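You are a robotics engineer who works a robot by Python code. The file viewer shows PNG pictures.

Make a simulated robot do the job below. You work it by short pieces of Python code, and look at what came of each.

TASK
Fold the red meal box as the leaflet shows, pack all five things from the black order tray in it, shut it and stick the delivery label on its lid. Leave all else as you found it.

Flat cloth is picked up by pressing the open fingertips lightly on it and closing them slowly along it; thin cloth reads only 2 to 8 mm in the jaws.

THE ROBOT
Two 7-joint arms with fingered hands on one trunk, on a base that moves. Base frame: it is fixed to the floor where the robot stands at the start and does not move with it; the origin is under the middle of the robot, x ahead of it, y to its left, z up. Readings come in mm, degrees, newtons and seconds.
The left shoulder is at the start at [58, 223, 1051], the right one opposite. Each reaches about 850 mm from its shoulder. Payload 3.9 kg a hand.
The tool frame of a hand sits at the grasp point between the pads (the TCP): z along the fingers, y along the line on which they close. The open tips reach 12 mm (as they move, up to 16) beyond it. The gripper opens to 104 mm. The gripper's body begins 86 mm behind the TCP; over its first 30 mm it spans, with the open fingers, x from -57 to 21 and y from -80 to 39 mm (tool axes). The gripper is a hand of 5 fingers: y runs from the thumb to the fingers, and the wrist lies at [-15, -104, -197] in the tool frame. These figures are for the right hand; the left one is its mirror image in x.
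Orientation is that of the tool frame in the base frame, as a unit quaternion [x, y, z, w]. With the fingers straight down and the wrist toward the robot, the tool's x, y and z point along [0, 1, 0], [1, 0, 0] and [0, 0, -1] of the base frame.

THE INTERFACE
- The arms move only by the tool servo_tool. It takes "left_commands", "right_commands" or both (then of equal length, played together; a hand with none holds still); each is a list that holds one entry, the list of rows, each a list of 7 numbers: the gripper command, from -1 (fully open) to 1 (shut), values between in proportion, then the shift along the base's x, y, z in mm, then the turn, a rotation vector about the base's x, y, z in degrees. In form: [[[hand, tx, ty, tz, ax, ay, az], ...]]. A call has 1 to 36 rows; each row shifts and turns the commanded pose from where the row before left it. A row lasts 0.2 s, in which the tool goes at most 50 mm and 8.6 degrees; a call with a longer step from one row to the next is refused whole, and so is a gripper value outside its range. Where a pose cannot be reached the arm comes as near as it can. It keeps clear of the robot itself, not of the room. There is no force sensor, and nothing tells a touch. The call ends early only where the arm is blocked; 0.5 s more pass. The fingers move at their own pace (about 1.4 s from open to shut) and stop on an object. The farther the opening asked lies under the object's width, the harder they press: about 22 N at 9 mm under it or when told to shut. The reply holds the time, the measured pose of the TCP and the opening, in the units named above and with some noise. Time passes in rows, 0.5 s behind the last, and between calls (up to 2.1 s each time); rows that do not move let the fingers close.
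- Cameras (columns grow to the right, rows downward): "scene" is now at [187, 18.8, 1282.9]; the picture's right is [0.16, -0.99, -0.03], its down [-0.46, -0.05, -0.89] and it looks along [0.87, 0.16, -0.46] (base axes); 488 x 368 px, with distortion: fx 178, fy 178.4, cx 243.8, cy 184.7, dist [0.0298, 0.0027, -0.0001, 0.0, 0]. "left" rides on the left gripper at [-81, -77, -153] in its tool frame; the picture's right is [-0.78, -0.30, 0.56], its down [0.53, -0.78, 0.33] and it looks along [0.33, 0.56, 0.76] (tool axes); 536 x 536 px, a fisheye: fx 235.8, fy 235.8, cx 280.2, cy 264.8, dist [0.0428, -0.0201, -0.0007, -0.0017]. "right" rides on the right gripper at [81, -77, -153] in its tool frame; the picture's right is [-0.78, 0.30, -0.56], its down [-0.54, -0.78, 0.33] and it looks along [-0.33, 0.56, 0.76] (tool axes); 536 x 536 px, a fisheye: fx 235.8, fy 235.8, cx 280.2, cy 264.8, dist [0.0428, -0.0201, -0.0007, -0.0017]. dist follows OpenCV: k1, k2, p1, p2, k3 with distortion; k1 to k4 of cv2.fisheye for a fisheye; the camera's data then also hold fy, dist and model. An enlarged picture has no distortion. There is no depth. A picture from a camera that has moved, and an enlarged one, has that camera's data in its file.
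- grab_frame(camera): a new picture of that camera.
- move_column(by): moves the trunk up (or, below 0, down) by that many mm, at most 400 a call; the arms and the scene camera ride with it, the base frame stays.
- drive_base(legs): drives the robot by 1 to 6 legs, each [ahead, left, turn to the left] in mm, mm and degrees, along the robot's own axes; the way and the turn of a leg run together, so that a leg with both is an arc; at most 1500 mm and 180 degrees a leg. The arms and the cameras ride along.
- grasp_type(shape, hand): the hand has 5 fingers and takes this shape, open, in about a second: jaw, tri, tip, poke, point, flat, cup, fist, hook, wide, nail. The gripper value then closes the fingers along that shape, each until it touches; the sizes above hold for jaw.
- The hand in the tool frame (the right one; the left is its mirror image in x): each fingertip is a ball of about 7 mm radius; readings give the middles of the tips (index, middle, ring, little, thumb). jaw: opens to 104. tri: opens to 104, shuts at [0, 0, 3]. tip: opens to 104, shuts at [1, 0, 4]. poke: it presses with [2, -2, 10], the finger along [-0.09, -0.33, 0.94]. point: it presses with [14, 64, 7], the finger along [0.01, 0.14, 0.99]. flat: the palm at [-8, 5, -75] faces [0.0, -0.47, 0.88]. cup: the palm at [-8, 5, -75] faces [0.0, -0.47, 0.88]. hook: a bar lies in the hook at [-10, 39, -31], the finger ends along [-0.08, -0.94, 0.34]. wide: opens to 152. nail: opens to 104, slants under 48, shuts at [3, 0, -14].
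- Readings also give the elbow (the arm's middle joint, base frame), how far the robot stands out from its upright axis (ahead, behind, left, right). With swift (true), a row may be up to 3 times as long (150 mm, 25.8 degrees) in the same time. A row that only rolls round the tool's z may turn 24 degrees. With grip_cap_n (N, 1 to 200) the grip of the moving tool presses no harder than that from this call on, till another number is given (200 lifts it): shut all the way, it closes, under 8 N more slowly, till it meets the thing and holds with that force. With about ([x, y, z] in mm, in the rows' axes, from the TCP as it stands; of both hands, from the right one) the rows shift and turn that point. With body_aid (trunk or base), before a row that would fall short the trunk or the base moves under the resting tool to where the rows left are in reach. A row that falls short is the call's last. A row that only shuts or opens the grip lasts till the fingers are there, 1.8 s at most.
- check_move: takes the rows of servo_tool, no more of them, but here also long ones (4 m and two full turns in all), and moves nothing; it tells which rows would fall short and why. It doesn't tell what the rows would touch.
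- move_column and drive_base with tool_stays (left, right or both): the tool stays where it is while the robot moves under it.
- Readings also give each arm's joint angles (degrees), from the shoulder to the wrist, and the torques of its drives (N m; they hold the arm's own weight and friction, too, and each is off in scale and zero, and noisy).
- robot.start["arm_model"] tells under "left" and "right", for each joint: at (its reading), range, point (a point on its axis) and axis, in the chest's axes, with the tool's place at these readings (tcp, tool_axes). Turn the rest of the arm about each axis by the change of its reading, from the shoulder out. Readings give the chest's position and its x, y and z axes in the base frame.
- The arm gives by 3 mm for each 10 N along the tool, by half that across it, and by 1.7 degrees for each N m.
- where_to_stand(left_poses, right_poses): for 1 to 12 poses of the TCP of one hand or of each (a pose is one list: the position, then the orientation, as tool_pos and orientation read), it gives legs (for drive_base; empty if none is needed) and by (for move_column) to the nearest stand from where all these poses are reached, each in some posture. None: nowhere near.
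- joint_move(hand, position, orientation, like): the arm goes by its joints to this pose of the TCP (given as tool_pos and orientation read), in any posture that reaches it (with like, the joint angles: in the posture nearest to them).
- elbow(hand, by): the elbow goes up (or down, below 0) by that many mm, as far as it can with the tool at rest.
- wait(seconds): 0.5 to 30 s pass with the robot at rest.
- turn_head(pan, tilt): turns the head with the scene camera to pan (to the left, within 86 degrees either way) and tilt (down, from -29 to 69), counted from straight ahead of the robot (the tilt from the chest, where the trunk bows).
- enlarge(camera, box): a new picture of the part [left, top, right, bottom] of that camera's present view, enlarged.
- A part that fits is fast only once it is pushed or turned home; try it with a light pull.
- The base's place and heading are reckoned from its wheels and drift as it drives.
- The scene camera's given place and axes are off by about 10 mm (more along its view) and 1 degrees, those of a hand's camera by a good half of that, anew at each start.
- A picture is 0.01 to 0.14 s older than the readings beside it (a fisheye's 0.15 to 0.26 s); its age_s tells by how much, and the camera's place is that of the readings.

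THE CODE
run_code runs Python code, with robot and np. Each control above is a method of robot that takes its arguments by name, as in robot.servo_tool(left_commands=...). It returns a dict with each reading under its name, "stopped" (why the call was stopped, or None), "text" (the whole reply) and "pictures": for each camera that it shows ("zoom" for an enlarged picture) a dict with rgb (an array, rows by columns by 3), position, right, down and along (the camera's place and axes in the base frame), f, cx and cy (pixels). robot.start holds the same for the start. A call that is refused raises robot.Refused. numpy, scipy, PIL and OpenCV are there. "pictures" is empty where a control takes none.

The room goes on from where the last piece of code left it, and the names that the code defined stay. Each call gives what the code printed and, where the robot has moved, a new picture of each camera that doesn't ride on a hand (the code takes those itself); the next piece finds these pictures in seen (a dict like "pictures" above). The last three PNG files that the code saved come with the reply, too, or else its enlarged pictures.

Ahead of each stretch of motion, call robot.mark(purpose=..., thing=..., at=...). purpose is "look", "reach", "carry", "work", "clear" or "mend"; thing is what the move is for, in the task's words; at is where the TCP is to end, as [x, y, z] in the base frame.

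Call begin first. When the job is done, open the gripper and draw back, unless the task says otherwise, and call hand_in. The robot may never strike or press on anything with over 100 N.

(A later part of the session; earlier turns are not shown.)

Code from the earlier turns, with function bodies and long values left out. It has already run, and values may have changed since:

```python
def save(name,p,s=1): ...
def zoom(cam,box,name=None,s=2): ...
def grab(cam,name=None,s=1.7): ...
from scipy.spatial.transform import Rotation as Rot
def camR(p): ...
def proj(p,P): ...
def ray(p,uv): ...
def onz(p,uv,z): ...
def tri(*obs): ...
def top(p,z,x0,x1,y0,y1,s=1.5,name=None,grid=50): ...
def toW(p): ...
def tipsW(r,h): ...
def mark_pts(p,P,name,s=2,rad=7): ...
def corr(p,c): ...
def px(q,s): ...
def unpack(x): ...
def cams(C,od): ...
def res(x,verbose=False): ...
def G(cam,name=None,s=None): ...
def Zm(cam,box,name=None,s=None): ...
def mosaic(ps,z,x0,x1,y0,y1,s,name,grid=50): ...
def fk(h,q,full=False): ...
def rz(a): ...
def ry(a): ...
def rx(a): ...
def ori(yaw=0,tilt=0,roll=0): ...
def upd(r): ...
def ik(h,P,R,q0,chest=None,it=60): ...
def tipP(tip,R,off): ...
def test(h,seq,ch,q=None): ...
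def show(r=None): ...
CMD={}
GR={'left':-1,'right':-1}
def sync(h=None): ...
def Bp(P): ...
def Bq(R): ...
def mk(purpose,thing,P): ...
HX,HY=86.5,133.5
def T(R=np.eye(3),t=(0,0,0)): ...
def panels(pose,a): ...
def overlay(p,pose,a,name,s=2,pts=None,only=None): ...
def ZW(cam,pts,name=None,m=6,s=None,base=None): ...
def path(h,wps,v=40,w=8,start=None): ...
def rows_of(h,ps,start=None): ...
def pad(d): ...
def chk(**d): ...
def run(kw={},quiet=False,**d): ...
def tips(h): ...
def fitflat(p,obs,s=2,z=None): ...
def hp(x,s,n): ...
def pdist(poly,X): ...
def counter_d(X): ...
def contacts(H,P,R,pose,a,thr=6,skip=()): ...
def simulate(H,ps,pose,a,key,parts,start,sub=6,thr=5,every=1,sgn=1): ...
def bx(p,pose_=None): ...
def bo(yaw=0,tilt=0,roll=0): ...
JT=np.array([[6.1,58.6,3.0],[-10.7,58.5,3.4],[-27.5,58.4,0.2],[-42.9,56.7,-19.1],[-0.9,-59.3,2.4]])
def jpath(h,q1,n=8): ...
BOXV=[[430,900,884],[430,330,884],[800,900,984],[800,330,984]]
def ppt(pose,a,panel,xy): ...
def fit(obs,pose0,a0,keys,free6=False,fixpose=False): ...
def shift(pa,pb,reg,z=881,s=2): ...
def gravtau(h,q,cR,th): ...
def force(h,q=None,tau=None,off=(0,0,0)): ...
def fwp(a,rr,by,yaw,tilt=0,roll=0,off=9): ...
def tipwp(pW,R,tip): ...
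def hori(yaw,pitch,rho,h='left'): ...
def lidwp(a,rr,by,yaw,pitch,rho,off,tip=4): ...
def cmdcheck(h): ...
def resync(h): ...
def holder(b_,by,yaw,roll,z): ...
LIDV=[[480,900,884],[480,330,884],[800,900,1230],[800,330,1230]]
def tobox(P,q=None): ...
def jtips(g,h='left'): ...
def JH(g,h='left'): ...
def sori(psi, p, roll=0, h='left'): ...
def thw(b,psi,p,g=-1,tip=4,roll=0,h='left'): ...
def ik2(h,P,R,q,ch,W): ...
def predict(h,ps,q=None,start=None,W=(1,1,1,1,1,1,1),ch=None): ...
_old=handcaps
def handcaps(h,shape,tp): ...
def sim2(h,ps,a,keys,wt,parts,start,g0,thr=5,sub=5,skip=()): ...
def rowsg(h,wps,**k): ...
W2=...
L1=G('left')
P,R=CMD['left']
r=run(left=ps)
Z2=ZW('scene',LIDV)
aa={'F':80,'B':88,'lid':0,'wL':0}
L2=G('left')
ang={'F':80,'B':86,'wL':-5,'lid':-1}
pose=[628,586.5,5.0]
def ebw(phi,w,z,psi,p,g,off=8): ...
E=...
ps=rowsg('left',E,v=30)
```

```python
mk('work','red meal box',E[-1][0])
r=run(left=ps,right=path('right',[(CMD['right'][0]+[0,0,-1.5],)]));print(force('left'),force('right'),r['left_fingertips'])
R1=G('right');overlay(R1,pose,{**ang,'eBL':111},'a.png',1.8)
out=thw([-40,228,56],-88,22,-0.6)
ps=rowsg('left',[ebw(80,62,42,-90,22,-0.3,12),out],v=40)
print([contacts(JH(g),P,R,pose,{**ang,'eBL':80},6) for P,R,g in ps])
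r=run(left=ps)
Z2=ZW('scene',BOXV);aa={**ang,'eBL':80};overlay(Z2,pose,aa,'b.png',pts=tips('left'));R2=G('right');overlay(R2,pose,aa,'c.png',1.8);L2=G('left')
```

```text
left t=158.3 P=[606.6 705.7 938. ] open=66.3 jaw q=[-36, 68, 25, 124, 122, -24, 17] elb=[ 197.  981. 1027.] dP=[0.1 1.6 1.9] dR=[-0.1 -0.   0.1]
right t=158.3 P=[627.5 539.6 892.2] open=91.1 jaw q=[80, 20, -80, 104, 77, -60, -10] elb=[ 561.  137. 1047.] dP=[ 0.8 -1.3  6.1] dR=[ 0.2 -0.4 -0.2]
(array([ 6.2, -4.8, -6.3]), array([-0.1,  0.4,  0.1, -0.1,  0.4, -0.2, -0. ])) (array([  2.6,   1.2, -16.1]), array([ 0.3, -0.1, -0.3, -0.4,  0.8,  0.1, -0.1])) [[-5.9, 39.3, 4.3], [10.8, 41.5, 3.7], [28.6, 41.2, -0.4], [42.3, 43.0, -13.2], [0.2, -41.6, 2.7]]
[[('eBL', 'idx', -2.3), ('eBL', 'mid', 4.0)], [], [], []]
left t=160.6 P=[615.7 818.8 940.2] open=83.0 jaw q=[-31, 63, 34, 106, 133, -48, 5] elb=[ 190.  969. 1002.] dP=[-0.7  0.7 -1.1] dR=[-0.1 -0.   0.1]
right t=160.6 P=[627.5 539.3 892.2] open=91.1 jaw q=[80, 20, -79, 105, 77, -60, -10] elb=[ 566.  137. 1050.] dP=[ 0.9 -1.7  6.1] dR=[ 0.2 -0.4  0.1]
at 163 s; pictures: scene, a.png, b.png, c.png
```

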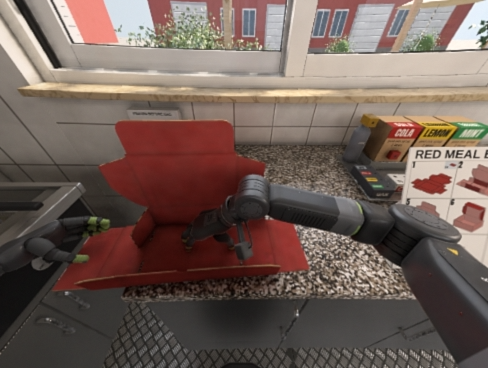

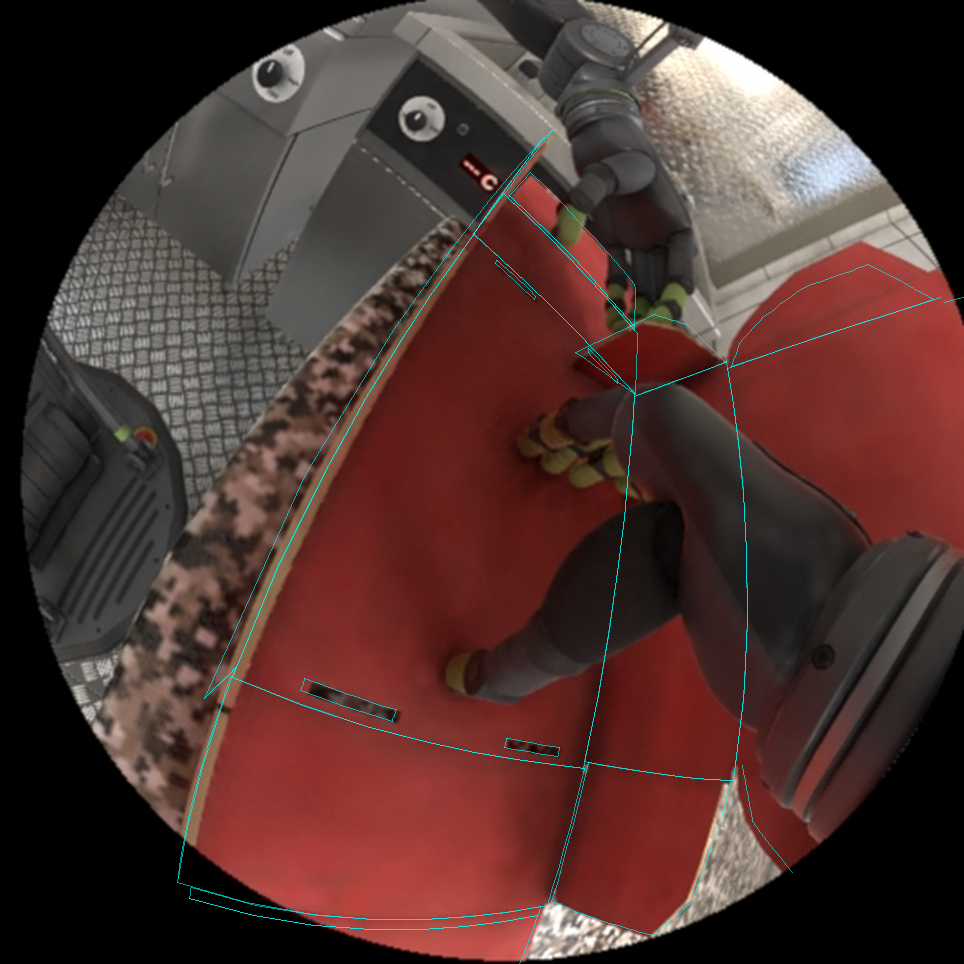

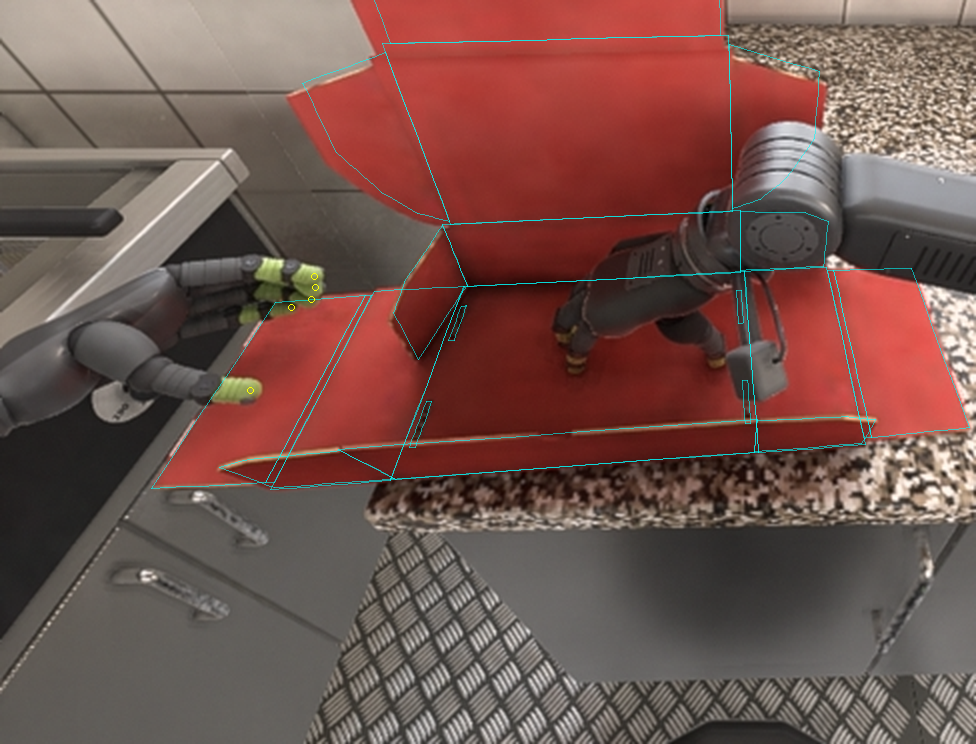

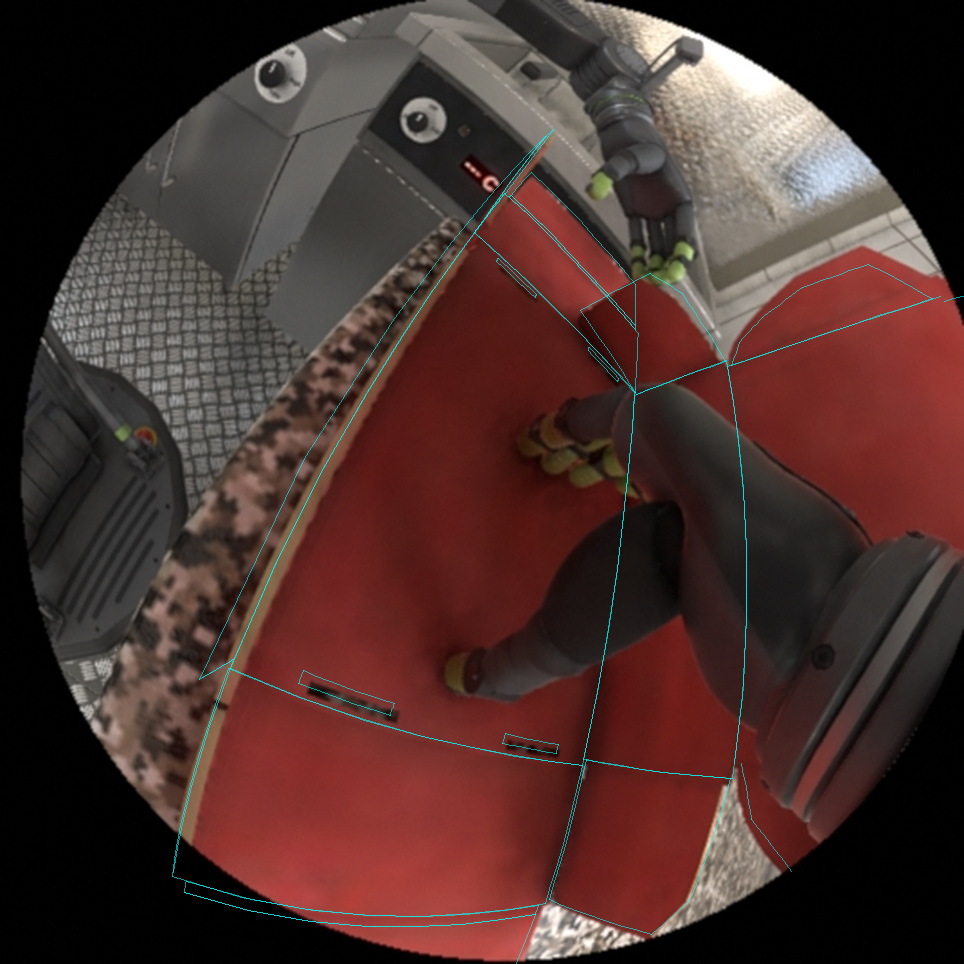

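```python
ang={'F':80,'B':88,'wL':-5,'lid':1,'eBL':80}
def efw(phi,w,z,psi,p,g,off=9):
    c,s=np.cos(np.radians(phi)),np.sin(np.radians(phi));return thw([-HX-2+w*s-off*c,130+w*c+off*s,z],psi,p,g)
E=[thw([-90,238,60],-84,22,-1),thw([-118,215,60],-80,22,-1),thw([-116,132,60],-76,22,-1),thw([-85,128,60],-76,22,-1)+(2,),thw([-103,186,52],-78,22,-1),efw(22,60,50,-79,22,-1),efw(48,60,50,-82,22,-0.8),efw(72,60,50,-86,22,-0.4),efw(96,60,50,-90,22,-0.12),efw(112,60,50,-90,22,-0.05),efw(121,60,50,-90,22,-0.05)]
ps=rowsg('left',E,v=32)
sim2('left',ps,ang,['F','eFL','eBL'],[.3,1,1],['F','eFL','eBL'],CMD['left'],GR['left'],thr=5);chk(left=ps)
for q,e,pts in predict('left',ps)[::2]: print(np.round(q),round(e,1),np.round(pts[3]),np.round(pts[5]))
```

```text
0 [-11. 239.  59.] -0.8 {'F': 80, 'eFL': 0, 'eBL': 80} []
1 [-32. 246.  61.] -1.0 {'F': 80, 'eFL': 0, 'eBL': 80} []
2 [-46. 237.  61.] -1.0 {'F': 80, 'eFL': 0, 'eBL': 80} []
3 [-60. 227.  61.] -1.0 {'F': 80, 'eFL': 0, 'eBL': 80} []
4 [-60. 201.  61.] -1.0 {'F': 80, 'eFL': 0, 'eBL': 80} []
5 [-60. 174.  61.] -1.0 {'F': 80, 'eFL': 0, 'eBL': 80} [('eFL', 'thumb', 3.9)]
6 [-59. 148.  61.] -1.0 {'F': 80, 'eFL': 0, 'eBL': 80} [('eFL', 'thumb', 2.9)]
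7 [-44. 146.  61.] -1.0 {'F': 86, 'eFL': 8, 'eBL': 80} [('eFL', 'thumb', -0.1), ('F', 'thumb', 1.2), ('eBL', 'idx', 3.7)]
8 [-28. 144.  61.] -1.0 {'F': 100, 'eFL': 13, 'eBL': 80} [('F', 'thumb', -0.1), ('eFL', 'thumb', -0.1), ('eBL', 'idx', 4.4)]
9 [-37. 172.  57.] -1.0 {'F': 100, 'eFL': 13, 'eBL': 80} []
10 [-46. 200.  53.] -1.0 {'F': 100, 'eFL': 13, 'eBL': 80} []
11 [-17. 202.  51.] -1.0 {'F': 100, 'eFL': 13, 'eBL': 80} [('eFL', 'thumb', 1.0)]
12 [  3. 186.  51.] -0.8 {'F': 106, 'eFL': 34, 'eBL': 80} [('eFL', 'thumb', -0.2)]
13 [  9. 162.  51.] -0.4 {'F': 113, 'eFL': 59, 'eBL': 80} [('eFL', 'thumb', -0.1)]
14 [  9. 135.  51.] -0.12 {'F': 118, 'eFL': 103, 'eBL': 101} [('eFL', 'thumb', -0.1), ('eBL', 'idx', 0.0)]
15 [  5. 118.  51.] -0.05 {'F': 112, 'eFL': 126, 'eBL': 118} [('eFL', 'thumb', -0.2), ('eBL', 'idx', 0.0)]
16 [  2. 109.  51.] -0.05 {'F': 109, 'eFL': 135, 'eBL': 125} [('eFL', 'thumb', -0.2), ('eBL', 'idx', 0.0), ('eBL', 'mid', 4.6)]
every row is in reach
left fingertips at the last pose, as now bent (base frame): [[509.0, 820.0, 939.0], [507.0, 826.0, 924.0], [504.0, 834.0, 909.0], [498.0, 854.0, 901.0], [414.0, 794.0, 934.0]]
[-37.  59.  41. 109. 130. -49.   7.] 0.0 [162. 960. 996.] [ 463.  993. 1003.]
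[-45.  51.  49. 117. 126. -47.  10.] 0.1 [117. 938. 989.] [ 417.  978. 1005.]
[-50.  49.  49. 127. 120. -38.  17.] 0.0 [ 95. 928. 995.] [ 398.  933. 1005.]
[-58.  54.  45. 136. 106. -20.  31.] 0.0 [ 103.  947. 1028.] [ 396.  873. 1005.]
[-56.  63.  42. 133. 104. -15.  37.] 0.0 [ 143.  971. 1045.] [ 427.  872. 1005.]
[-48.  51.  46. 125. 119. -35.  17.] 0.0 [107. 935. 994.] [410. 932. 997.]
[-37.  61.  34. 118. 122. -33.  16.] 0.0 [ 169.  965. 1003.] [471. 933. 995.]
[-26.  68.  19. 118. 126. -31.  13.] 0.0 [ 212.  979. 1014.] [504. 900. 995.]
[-26.  71.  16. 122. 124. -24.  16.] 0.0 [ 219.  984. 1026.] [500. 874. 995.]
at 165 s; pictures: scene
```

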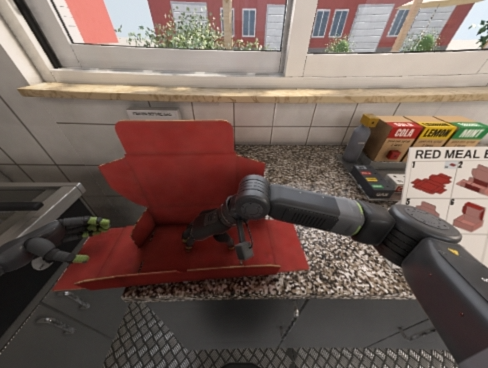

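```python
mk('work','red meal box',E[-1][0])
r=run(left=ps);print(force('left'),force('right'),r['left_fingertips'])
R1=G('right');overlay(R1,pose,{**ang,'F':89,'eBL':122,'eFL':122},'a.png',1.8)
if not r['stopped']:
    out=thw([-34,190,62],-90,22,-0.05)
    mk('clear','red meal box',out[0])
    r=run(left=rowsg('left',[out],v=35))
Z2=ZW('scene',BOXV);aa={**ang,'F':89,'eBL':90,'eFL':90};overlay(Z2,pose,aa,'b.png',pts=tips('left'));R2=G('right');overlay(R2,pose,aa,'c.png',1.8);L2=G('left')
```

```text
left t=169.2 P=[619.2 693.6 935.6] open=31.2 jaw q=[-20, 63, 16, 122, 112, -32, 25] elb=[214. 967. 984.] dP=[-1.7 -1.8  0.2] dR=[-0.2 -0.1 -0.2]
right t=169.2 P=[627.6 539.7 892.5] open=91.2 jaw q=[80, 20, -79, 104, 77, -60, -11] elb=[ 566.  133. 1047.] dP=[ 0.9 -1.3  6.4] dR=[ 0.3 -0.4  0.3]
(array([-0.5,  0.4, -3. ]), array([-0.2,  0.4, -0. ,  0. ,  0.3,  0.3,  0.1])) (array([  1.4,   0.7, -15.3]), array([ 0.8, -0.2, -0.7, -0.3,  0.6,  0.1,  0.2])) [[-6.1, 18.2, 1.9], [10.8, 27.2, 2.0], [27.9, 34.8, 0.1], [43.3, 37.2, -12.0], [-1.3, -17.1, 4.5]]
left t=171.5 P=[613.4 778.2 946.2] open=54.0 jaw q=[-23, 57, 30, 112, 121, -50, 14] elb=[192. 953. 968.] dP=[ 1.4  0.1 -1.2] dR=[-0.3 -0.1 -0.1]
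right t=171.5 P=[627.4 540.  892.3] open=91.3 jaw q=[80, 20, -80, 104, 77, -60, -11] elb=[ 565.  136. 1047.] dP=[ 0.7 -0.9  6.2] dR=[ 0.3 -0.4  0.3]
at 174 s; pictures: scene, a.png, b.png, c.png
```

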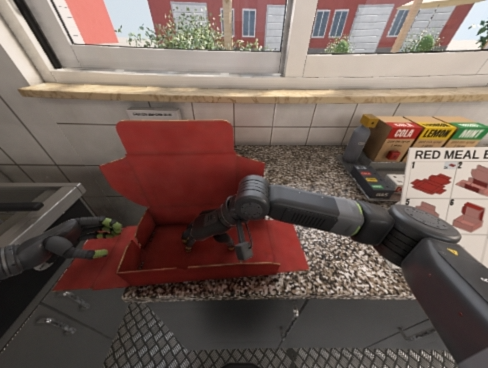

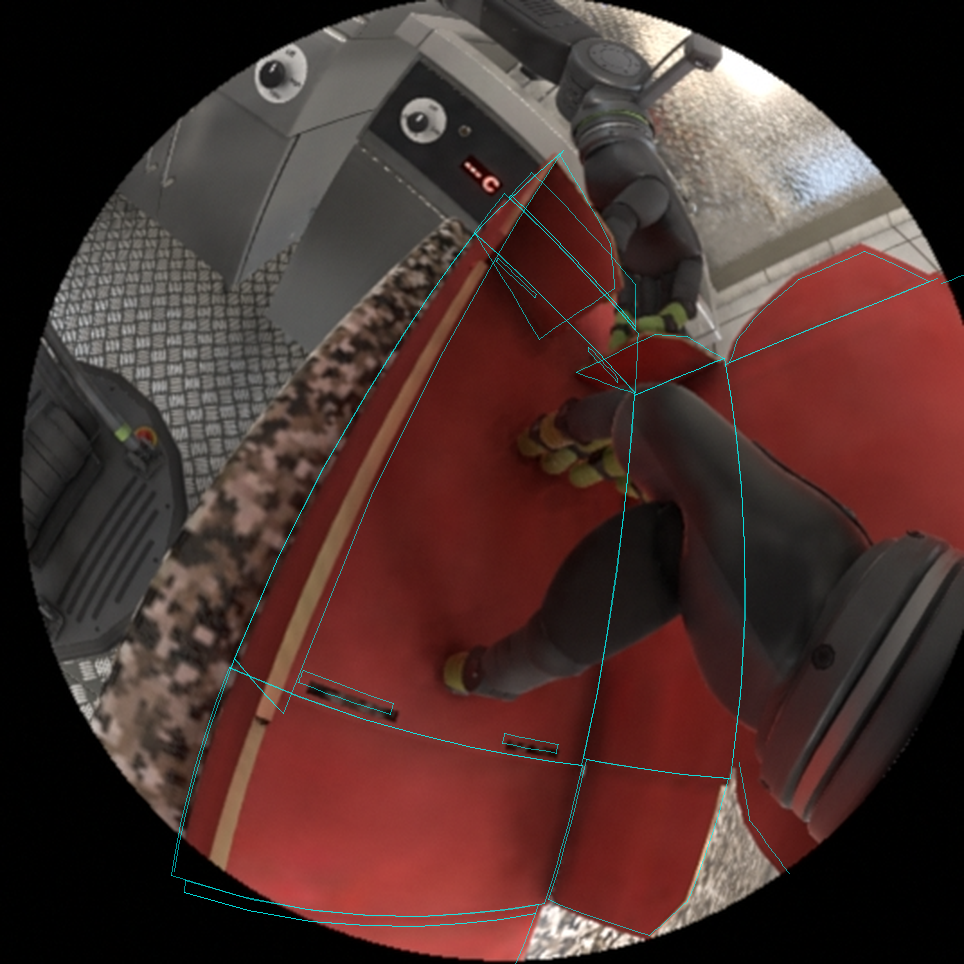

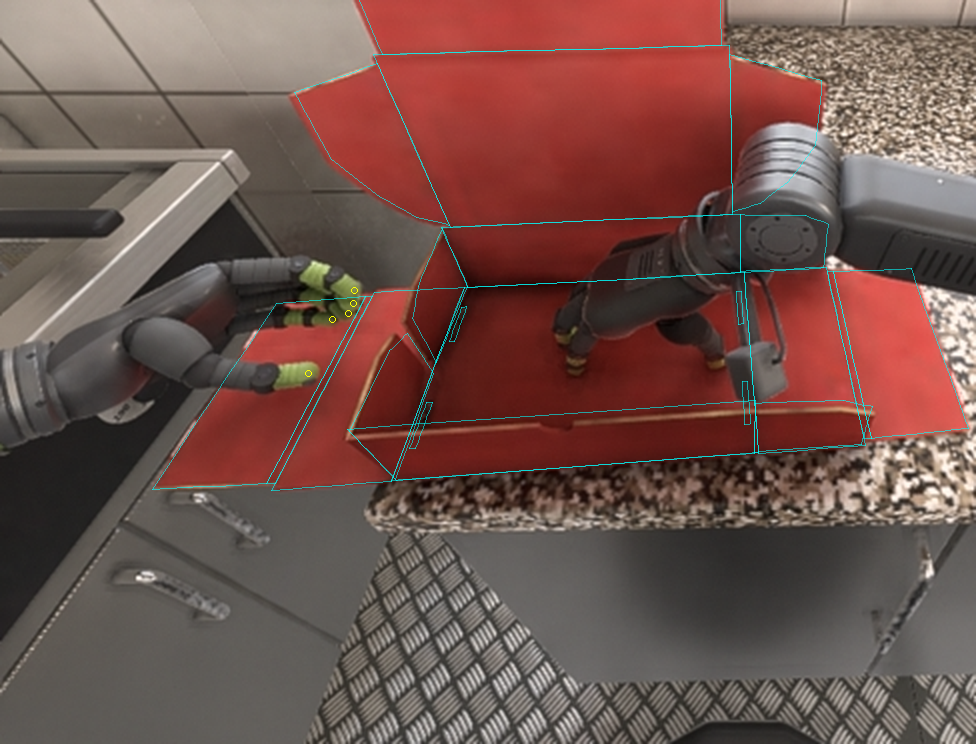

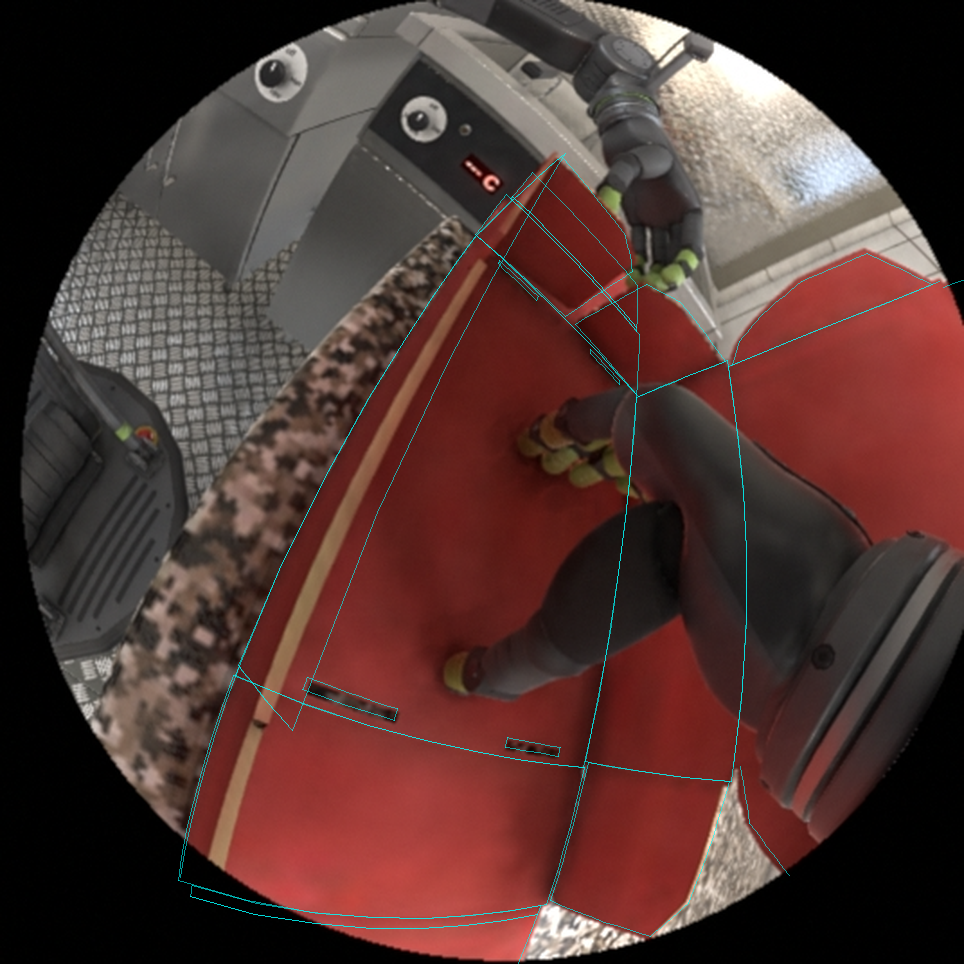

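```python
ang={'F':86,'B':88,'wL':-5,'lid':1,'eBL':85,'eFL':88}
def sdw(th,rr,b_,psi,p,roll,g,off):
    c,s=np.cos(np.radians(th)),np.sin(np.radians(th));return thw([b_,HY+rr*c+off*s,rr*s-off*c],psi,p,g,tip=0,roll=roll)
def rollw(al,w,zt,b_=-8,off=8.5,h='left',yt=143.5):
    # fingers on the inner panel at fold angle al, thumb on the outer wall at height zt
    c,s=np.cos(np.radians(al)),np.sin(np.radians(al));f=np.array([130.5-w*s+off*c,85+w*c+off*s]);t=np.array([yt,zt]);d=f-t;sp=np.linalg.norm(d)
    tau=np.degrees(np.arctan2(d[1],-d[0]));g=float(np.clip(1-2*(sp-15)/102,-1,1));sg=1 if h=='left' else -1
    R=sori(-90*sg,90-tau,90,h);return (tipP(bx([b_,t[0]*sg,t[1]]),R,jtips(g,h)[4]),R,g)
SA=[thw([-60,250,75],-75,24,0.6,tip=0),thw([-112,285,48],-58,26,0.8,tip=0),thw([-108,300,8],-55,26,0.8,tip=0),sdw(0,122,-48,-55,26,0,0.8,32)]
SB=[sdw(12,122,-46,-55,28,5,0.8,26),sdw(28,124,-42,-58,34,16,0.7,22),sdw(45,128,-36,-65,42,34,0.4,18),sdw(62,132,-28,-74,46,54,0,14),sdw(77,136,-20,-83,46,74,-0.4,12),sdw(90,140,-14,-90,42,90,-0.7,10)]
psA=rowsg('left',SA,v=40)
for P,R,g in psA: print(np.round(tobox(P)),np.round(P+R@[15,-104,-197]),contacts(JH(g),P,R,pose,ang,10))
sv=(CMD['left'],GR['left']);CMD['left']=SA[-1][:2];GR['left']=SA[-1][2];psB=rowsg('left',SB,v=40)
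sim2('left',psB,ang,['SL'],[1],['SL','IL'],SA[-1][:2],0.8,thr=8)
SC=[rollw(25,55,62),rollw(55,55,56),rollw(85,55,50),rollw(110,55,46),rollw(135,55,42),rollw(158,55,38),rollw(180,55,32)]
CMD['left']=SB[-1][:2];GR['left']=SB[-1][2];psC=rowsg('left',SC,v=25);CMD['left'],GR['left']=sv
sim2('left',psC,{**ang,'SL':90},['IL'],[1],['IL'],SB[-1][:2],SB[-1][2],thr=5)
chk(left=psA+psB);chk(left=psA+psB+psC)
for q,e,pts in predict('left',psA+psB+psC)[::2]: print(np.round(q),round(e,1),np.round(pts[3]),np.round(pts[5]))
```

```text
[-26. 212.  66.] [ 449.  962. 1012.] []
[-52. 232.  68.] [ 407.  966. 1017.] []
[-78. 251.  71.] [ 367.  969. 1022.] []
[-94. 262.  62.] [ 338.  961. 1015.] []
[-110.  273.   53.] [ 310.  952. 1009.] []
[-126.  284.   44.] [ 285.  942. 1002.] []
[-124.  291.   24.] [284. 945. 982.] []
[-121.  298.    4.] [283. 947. 962.] []
[-101.  283.   -9.] [305. 934. 948.] [('IL', 'idx', -0.5)]
[-81. 268. -22.] [326. 921. 935.] [('IL', 'idx', -4.3)]
[-61. 254. -36.] [347. 908. 922.] [('IL', 'idx', -1.8), ('IL', 'palm', 5.9), ('IL', 'thumb', 9.8)]
0 [-59. 257.  -4.] 0.8 {'SL': 12} [('IL', 'idx', -0.1), ('IL', 'thumb', 6.5)]
1 [-58. 256.  14.] 0.75 {'SL': 19} [('IL', 'idx', -0.1), ('IL', 'thumb', 6.6)]
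2 [-57. 254.  33.] 0.7 {'SL': 27} [('IL', 'idx', -0.1), ('IL', 'thumb', 6.8)]
3 [-57. 251.  41.] 0.62 {'SL': 31} [('IL', 'idx', -0.1)]
4 [-57. 249.  50.] 0.55 {'SL': 35} [('IL', 'idx', -0.2)]
5 [-56. 246.  59.] 0.47 {'SL': 40} [('IL', 'idx', -0.1)]
6 [-56. 244.  67.] 0.4 {'SL': 44} [('IL', 'idx', -0.1)]
7 [-54. 239.  73.] 0.3 {'SL': 48} [('IL', 'idx', -0.1)]
8 [-52. 235.  79.] 0.2 {'SL': 52} [('IL', 'idx', -0.1)]
9 [-50. 231.  86.] 0.1 {'SL': 56} [('IL', 'idx', -0.1)]
10 [-48. 227.  92.] 0.0 {'SL': 60} [('IL', 'idx', -0.2), ('IL', 'mid', 7.3)]
11 [-44. 222.  94.] -0.1 {'SL': 63} [('IL', 'idx', -0.1), ('IL', 'mid', 5.8)]
12 [-39. 218.  97.] -0.2 {'SL': 68} [('IL', 'idx', -0.1), ('IL', 'mid', 6.9)]
13 [-34. 213. 100.] -0.3 {'SL': 71} [('IL', 'idx', -0.2), ('IL', 'mid', 7.3)]
14 [-30. 208. 102.] -0.4 {'SL': 75} [('IL', 'idx', -0.2), ('IL', 'mid', 5.4)]
15 [-22. 199. 103.] -0.5 {'SL': 80} [('IL', 'idx', -0.2), ('IL', 'mid', 3.2)]
16 [-15. 189. 104.] -0.6 {'SL': 85} [('IL', 'idx', -0.1), ('IL', 'mid', 1.2), ('IL', 'ring', 4.6)]
17 [ -8. 180. 105.] -0.7 {'SL': 89} [('IL', 'mid', -0.1), ('IL', 'idx', 0.6), ('IL', 'ring', 1.7)]
0 [ -8. 164. 104.] -0.57 {'IL': 8} [('IL', 'mid', -0.1), ('IL', 'idx', 0.5), ('IL', 'ring', 2.6)]
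1 [ -8. 147. 103.] -0.44 {'IL': 18} [('IL', 'mid', -0.1), ('IL', 'idx', 0.4), ('IL', 'ring', 3.2)]
2 [ -8. 131. 102.] -0.31 {'IL': 28} [('IL', 'mid', -0.2), ('IL', 'idx', 0.0), ('SL', 'thumb', 1.0), ('eFL', 'thumb', 1.7), ('IL', 'ring', 3.4)]
3 [ -8. 127.  98.] -0.33 {'IL': 38} [('IL', 'mid', -0.1), ('IL', 'idx', 0.2), ('SL', 'thumb', 1.1), ('eFL', 'thumb', 1.7), ('IL', 'ring', 3.6)]
4 [ -8. 123.  95.] -0.36 {'IL': 48} [('IL', 'mid', -0.2), ('IL', 'idx', -0.0), ('SL', 'thumb', 1.1), ('eFL', 'thumb', 1.7), ('IL', 'ring', 3.5)]
5 [ -8. 118.  92.] -0.39 {'IL': 57} [('IL', 'mid', -0.2), ('IL', 'idx', -0.0), ('SL', 'thumb', 1.0), ('eFL', 'thumb', 1.6), ('IL', 'ring', 3.5)]
6 [ -8. 116.  86.] -0.37 {'IL': 67} [('IL', 'mid', -0.1), ('IL', 'idx', 0.0), ('SL', 'thumb', 1.3), ('eFL', 'thumb', 2.0), ('IL', 'ring', 3.5)]
7 [ -8. 113.  81.] -0.35 {'IL': 77} [('IL', 'mid', -0.2), ('IL', 'idx', -0.1), ('SL', 'thumb', 1.3), ('eFL', 'thumb', 2.0), ('IL', 'ring', 3.4)]
8 [ -8. 111.  76.] -0.33 {'IL': 87} [('IL', 'idx', -0.1), ('IL', 'mid', -0.1), ('SL', 'thumb', 1.0), ('eFL', 'thumb', 1.6), ('IL', 'ring', 3.4)]
9 [ -8. 111.  69.] -0.23 {'IL': 99} [('IL', 'idx', -0.1), ('IL', 'mid', -0.1), ('SL', 'thumb', 1.3), ('eFL', 'thumb', 2.0), ('IL', 'ring', 3.4)]
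10 [ -8. 110.  63.] -0.14 {'IL': 111} [('IL', 'idx', -0.1), ('IL', 'mid', -0.0), ('SL', 'thumb', 1.0), ('eFL', 'thumb', 1.6), ('IL', 'ring', 3.3)]
11 [ -8. 112.  56.] -0.0 {'IL': 124} [('IL', 'idx', -0.1), ('IL', 'mid', -0.0), ('SL', 'thumb', 1.3), ('eFL', 'thumb', 1.9), ('IL', 'ring', 3.1)]
12 [ -8. 114.  50.] 0.14 {'IL': 136} [('IL', 'idx', -0.1), ('IL', 'mid', 0.0), ('SL', 'thumb', 1.0), ('eFL', 'thumb', 1.7), ('IL', 'ring', 2.9)]
13 [ -8. 118.  45.] 0.31 {'IL': 148} [('IL', 'idx', -0.1), ('IL', 'mid', 0.0), ('SL', 'thumb', 1.1), ('eFL', 'thumb', 1.8), ('IL', 'ring', 2.6), ('spL', 'thumb', 3.8)]
14 [ -8. 122.  40.] 0.48 {'IL': 160} [('IL', 'idx', -0.1), ('IL', 'mid', 0.0), ('SL', 'thumb', 1.0), ('spL', 'thumb', 1.4), ('eFL', 'thumb', 1.7), ('IL', 'ring', 2.3)]
15 [ -8. 132.  34.] 0.87 {'IL': 183} [('IL', 'idx', -0.1), ('IL', 'mid', -0.1), ('SL', 'thumb', 1.0), ('IL', 'ring', 1.1), ('eFL', 'thumb', 1.7), ('eFL', 'idx', 2.5), ('spL', 'thumb', 2.9), ('SL', 'idx', 3.4), ('IL', 'lit', 3.4), ('SL', 'mid', 3.5), ('IL', 'thumb', 4.7), ('SL', 'ring', 4.8)]
every row is in reach
left fingertips at the last pose, as now bent (base frame): [[431.0, 849.0, 1011.0], [448.0, 854.0, 1011.0], [463.0, 861.0, 1015.0], [475.0, 873.0, 1024.0], [423.0, 895.0, 961.0]]
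every row is in reach
left fingertips at the last pose, as now bent (base frame): [[448.0, 796.0, 911.0], [464.0, 801.0, 911.0], [481.0, 804.0, 915.0], [496.0, 807.0, 927.0], [433.0, 863.0, 919.0]]
[-33.  52.  42. 117. 118. -50.  18.] 0.0 [150. 939. 963.] [ 449.  962. 1012.]
[-44.  40.  58. 124. 115. -53.  21.] 0.0 [ 80. 895. 958.] [ 366.  969. 1022.]
[-50.  29.  62. 129. 109. -48.  22.] 0.1 [ 31. 844. 956.] [ 310.  952. 1009.]
[-51.  22.  60. 129. 105. -45.  20.] 0.1 [ 14. 810. 949.] [283. 944. 982.]
[-48.  22.  52. 127.  99. -40.  21.] 0.0 [ 27. 812. 933.] [304. 934. 948.]
[-42.  26.  40. 126.  86. -33.  29.] 0.0 [ 55. 826. 914.] [346. 907. 922.]
[-43.  30.  47. 129.  90. -37.  22.] 0.1 [ 61. 851. 928.] [353. 920. 971.]
[-41.  34.  52. 129.  98. -42.  11.] 0.1 [ 76. 871. 933.] [ 365.  934. 1000.]
[-38.  38.  54. 127. 105. -48.  -1.] 0.1 [ 94. 887. 934.] [ 378.  947. 1020.]
[-33.  42.  53. 123. 112. -55. -13.] 0.1 [119. 902. 932.] [ 398.  962. 1035.]
[-27.  46.  50. 119. 118. -63. -25.] 0.1 [150. 918. 933.] [ 426.  976. 1046.]
[-20.  50.  45. 113. 125. -69. -36.] 0.1 [185. 933. 937.] [ 460.  987. 1052.]
[-10.  54.  36. 106. 131. -76. -48.] 0.1 [222. 945. 944.] [ 500.  995. 1054.]
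[  2.  56.  23.  99. 136. -83. -59.] 0.1 [265. 950. 949.] [ 547.  993. 1051.]
[ 18.  54.   9.  91. 138. -92. -69.] 0.2 [318. 940. 944.] [ 601.  982. 1044.]
[ 15.  45.  10.  91. 143. -89. -71.] 0.1 [315. 907. 903.] [603. 956. 986.]
[ 15.  43.   9.  93. 142. -86. -72.] 0.1 [315. 898. 894.] [604. 936. 977.]
[ 17.  48.   6.  98. 135. -84. -68.] 0.1 [319. 918. 916.] [ 605.  924. 1016.]
[ 20.  52.   2. 101. 129. -83. -64.] 0.1 [325. 933. 937.] [ 607.  908. 1046.]
[ 25.  56.  -4. 105. 121. -82. -59.] 0.0 [336. 945. 959.] [ 609.  884. 1075.]
[ 32.  59. -12. 109. 112. -84. -53.] 0.0 [351. 951. 979.] [ 612.  854. 1101.]
[ 39.  59. -19. 111. 104. -89. -46.] 0.1 [370. 950. 991.] [ 614.  824. 1118.]
[ 44.  58. -25. 112.  97. -93. -43.] 0.1 [381. 949. 999.] [ 616.  804. 1125.]
at 176 s; pictures: scene
```

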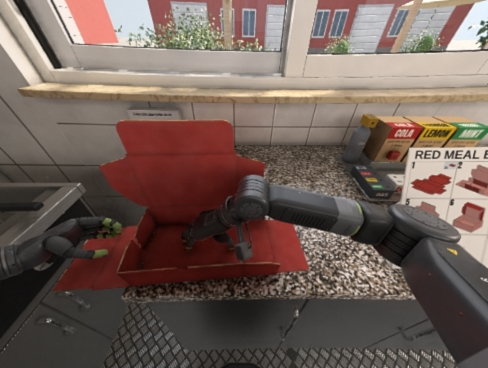

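```python
SA=[thw([-60,250,72],-75,24,0.6,tip=0),thw([-112,282,45],-58,26,0.8,tip=0),thw([-110,300,-12],-55,26,0.8,tip=0),sdw(0,122,-54,-55,26,0,0.8,40)]
SB=[sdw(12,122,-50,-55,28,5,0.8,28),sdw(28,124,-44,-58,34,16,0.7,22),sdw(45,128,-36,-65,42,34,0.4,18),sdw(62,132,-28,-74,46,54,0,14),sdw(77,136,-20,-83,46,74,-0.4,12),sdw(89,140,-14,-90,44,88,-0.7,10)]
psA=rowsg('left',SA,v=40)
print([contacts(JH(g),P,R,pose,ang,10) for P,R,g in psA])
psAB=rowsg('left',SA+SB,v=40)
mk('work','red meal box',SB[-1][0])
r=run(left=psAB);print(force('left'),force('right'),r['left_fingertips'])
Z2=ZW('scene',BOXV);aa={**ang,'SL':88};overlay(Z2,pose,aa,'a.png',pts=tips('left'));R2=G('right');overlay(R2,pose,aa,'b.png',1.8);L2=G('left');overlay(L2,pose,aa,'c.png',1.8)
```

```text
[[], [], [], [], [], [], [], [], [('IL', 'idx', 5.9)], [('IL', 'idx', 4.4), ('IL', 'palm', 6.5)]]
left t=182.3 P=[604.3 767.3 990.6] open=89.2 jaw q=[18, 53, 12, 92, 135, -93, -64] elb=[318. 936. 938.] dP=[ 1.7 -1.2  0.6] dR=[ 0.1  0.3 -0.2]
right t=182.3 P=[628.  540.8 892.4] open=91.3 jaw q=[80, 20, -79, 105, 77, -60, -10] elb=[ 563.  135. 1047.] dP=[ 1.3 -0.1  6.3] dR=[ 0.4 -0.4  0.1]
(array([ 0.5,  1.3, -3.9]), array([-0.2,  0.4, -0.5, -0.1,  0.6,  0.4,  0. ])) (array([  1.8,  -0.5, -16. ]), array([ 0.2,  0.2, -0.2, -0.3,  0.8,  0.5,  0.1])) [[-6.6, 56.2, 2.6], [11.1, 51.3, 3.7], [28.2, 50.3, 1.3], [41.5, 48.2, -14.9], [-0.6, -52.8, 3.0]]
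at 184 s; pictures: scene, a.png, b.png, c.png
```

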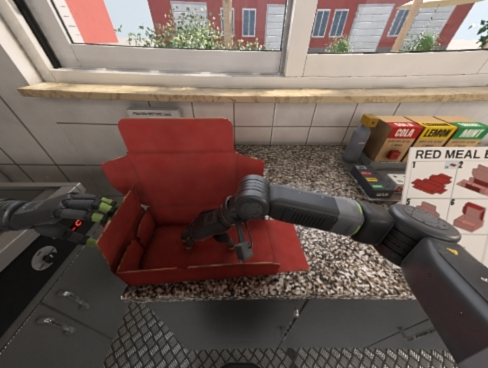

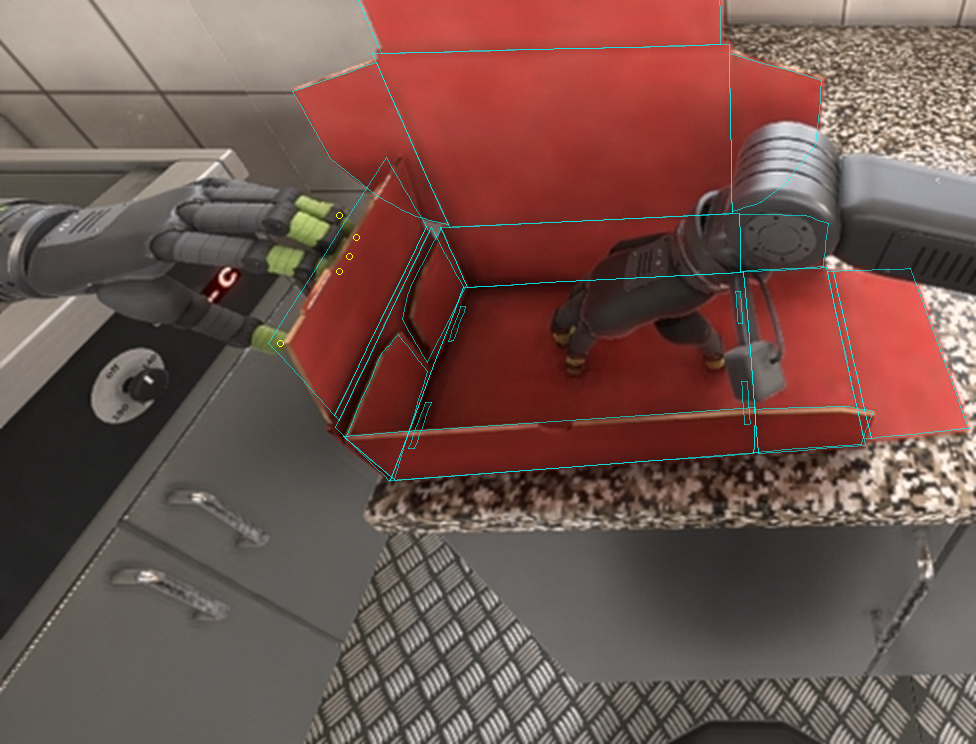

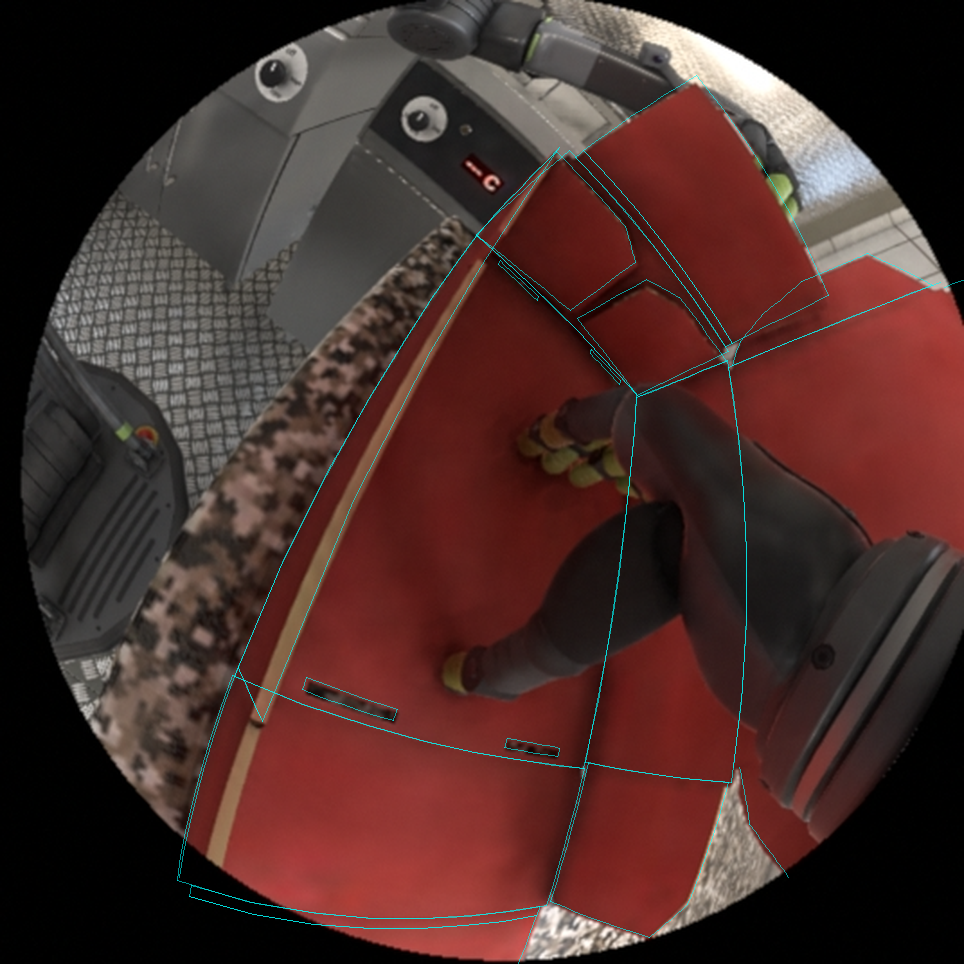

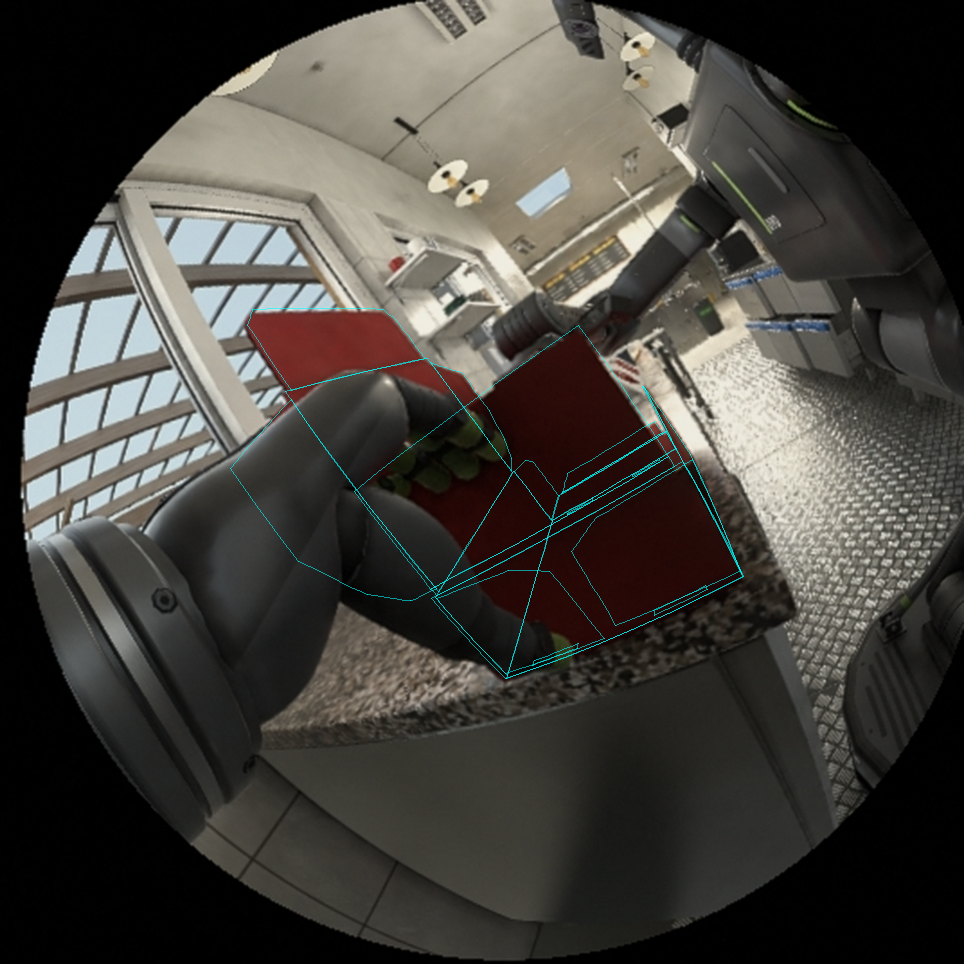

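```python
psC=rowsg('left',SC[:5],v=22)
mk('work','red meal box',SC[4][0])
r=run(left=psC);print(force('left'),force('right'),r['left_fingertips'],tobox(tips('left')))
Z2=ZW('scene',[[500,780,884],[500,480,884],[750,780,1020],[750,480,1020]]);aa={**ang,'SL':90,'IL':135};overlay(Z2,pose,aa,'a.png',pts=tips('left'));R2=G('right');overlay(R2,pose,aa,'b.png',1.8);L2=G('left');overlay(L2,pose,aa,'c.png',1.8)
```

```text
left t=187.7 P=[611.8 699.3 935.3] open=43.9 jaw q=[35, 57, -14, 110, 106, -89, -48] elb=[366. 943. 978.] dP=[ 1.7 -0.6  1.1] dR=[ 0.3  0.1 -0. ]
right t=187.7 P=[627.8 540.4 892.5] open=92.0 jaw q=[80, 20, -79, 105, 77, -60, -10] elb=[ 565.  135. 1048.] dP=[ 1.1 -0.5  6.4] dR=[ 0.2 -0.4  0.1]
(array([ 0.4,  2.3, -6.9]), array([ 0.1,  0.3, -0.4, -0.2,  0.4,  0.4, -0. ])) (array([  1.3,  -0.7, -15.6]), array([ 0.3,  0.2, -0.4, -0.2,  0.7,  0.6, -0. ])) [[-5.6, 30.0, 3.7], [10.2, 32.2, 3.5], [27.1, 28.2, 0.8], [42.8, 28.5, -12.5], [0.2, -24.6, 3.1]] [[-11.9  83.6  52.2]
 [  3.9  81.5  52.7]
 [ 20.8  85.9  54.7]
 [ 36.5  87.8  67.8]
 [ -6.1 137.5  43.6]]
at 190 s; pictures: scene, a.png, b.png, c.png
```

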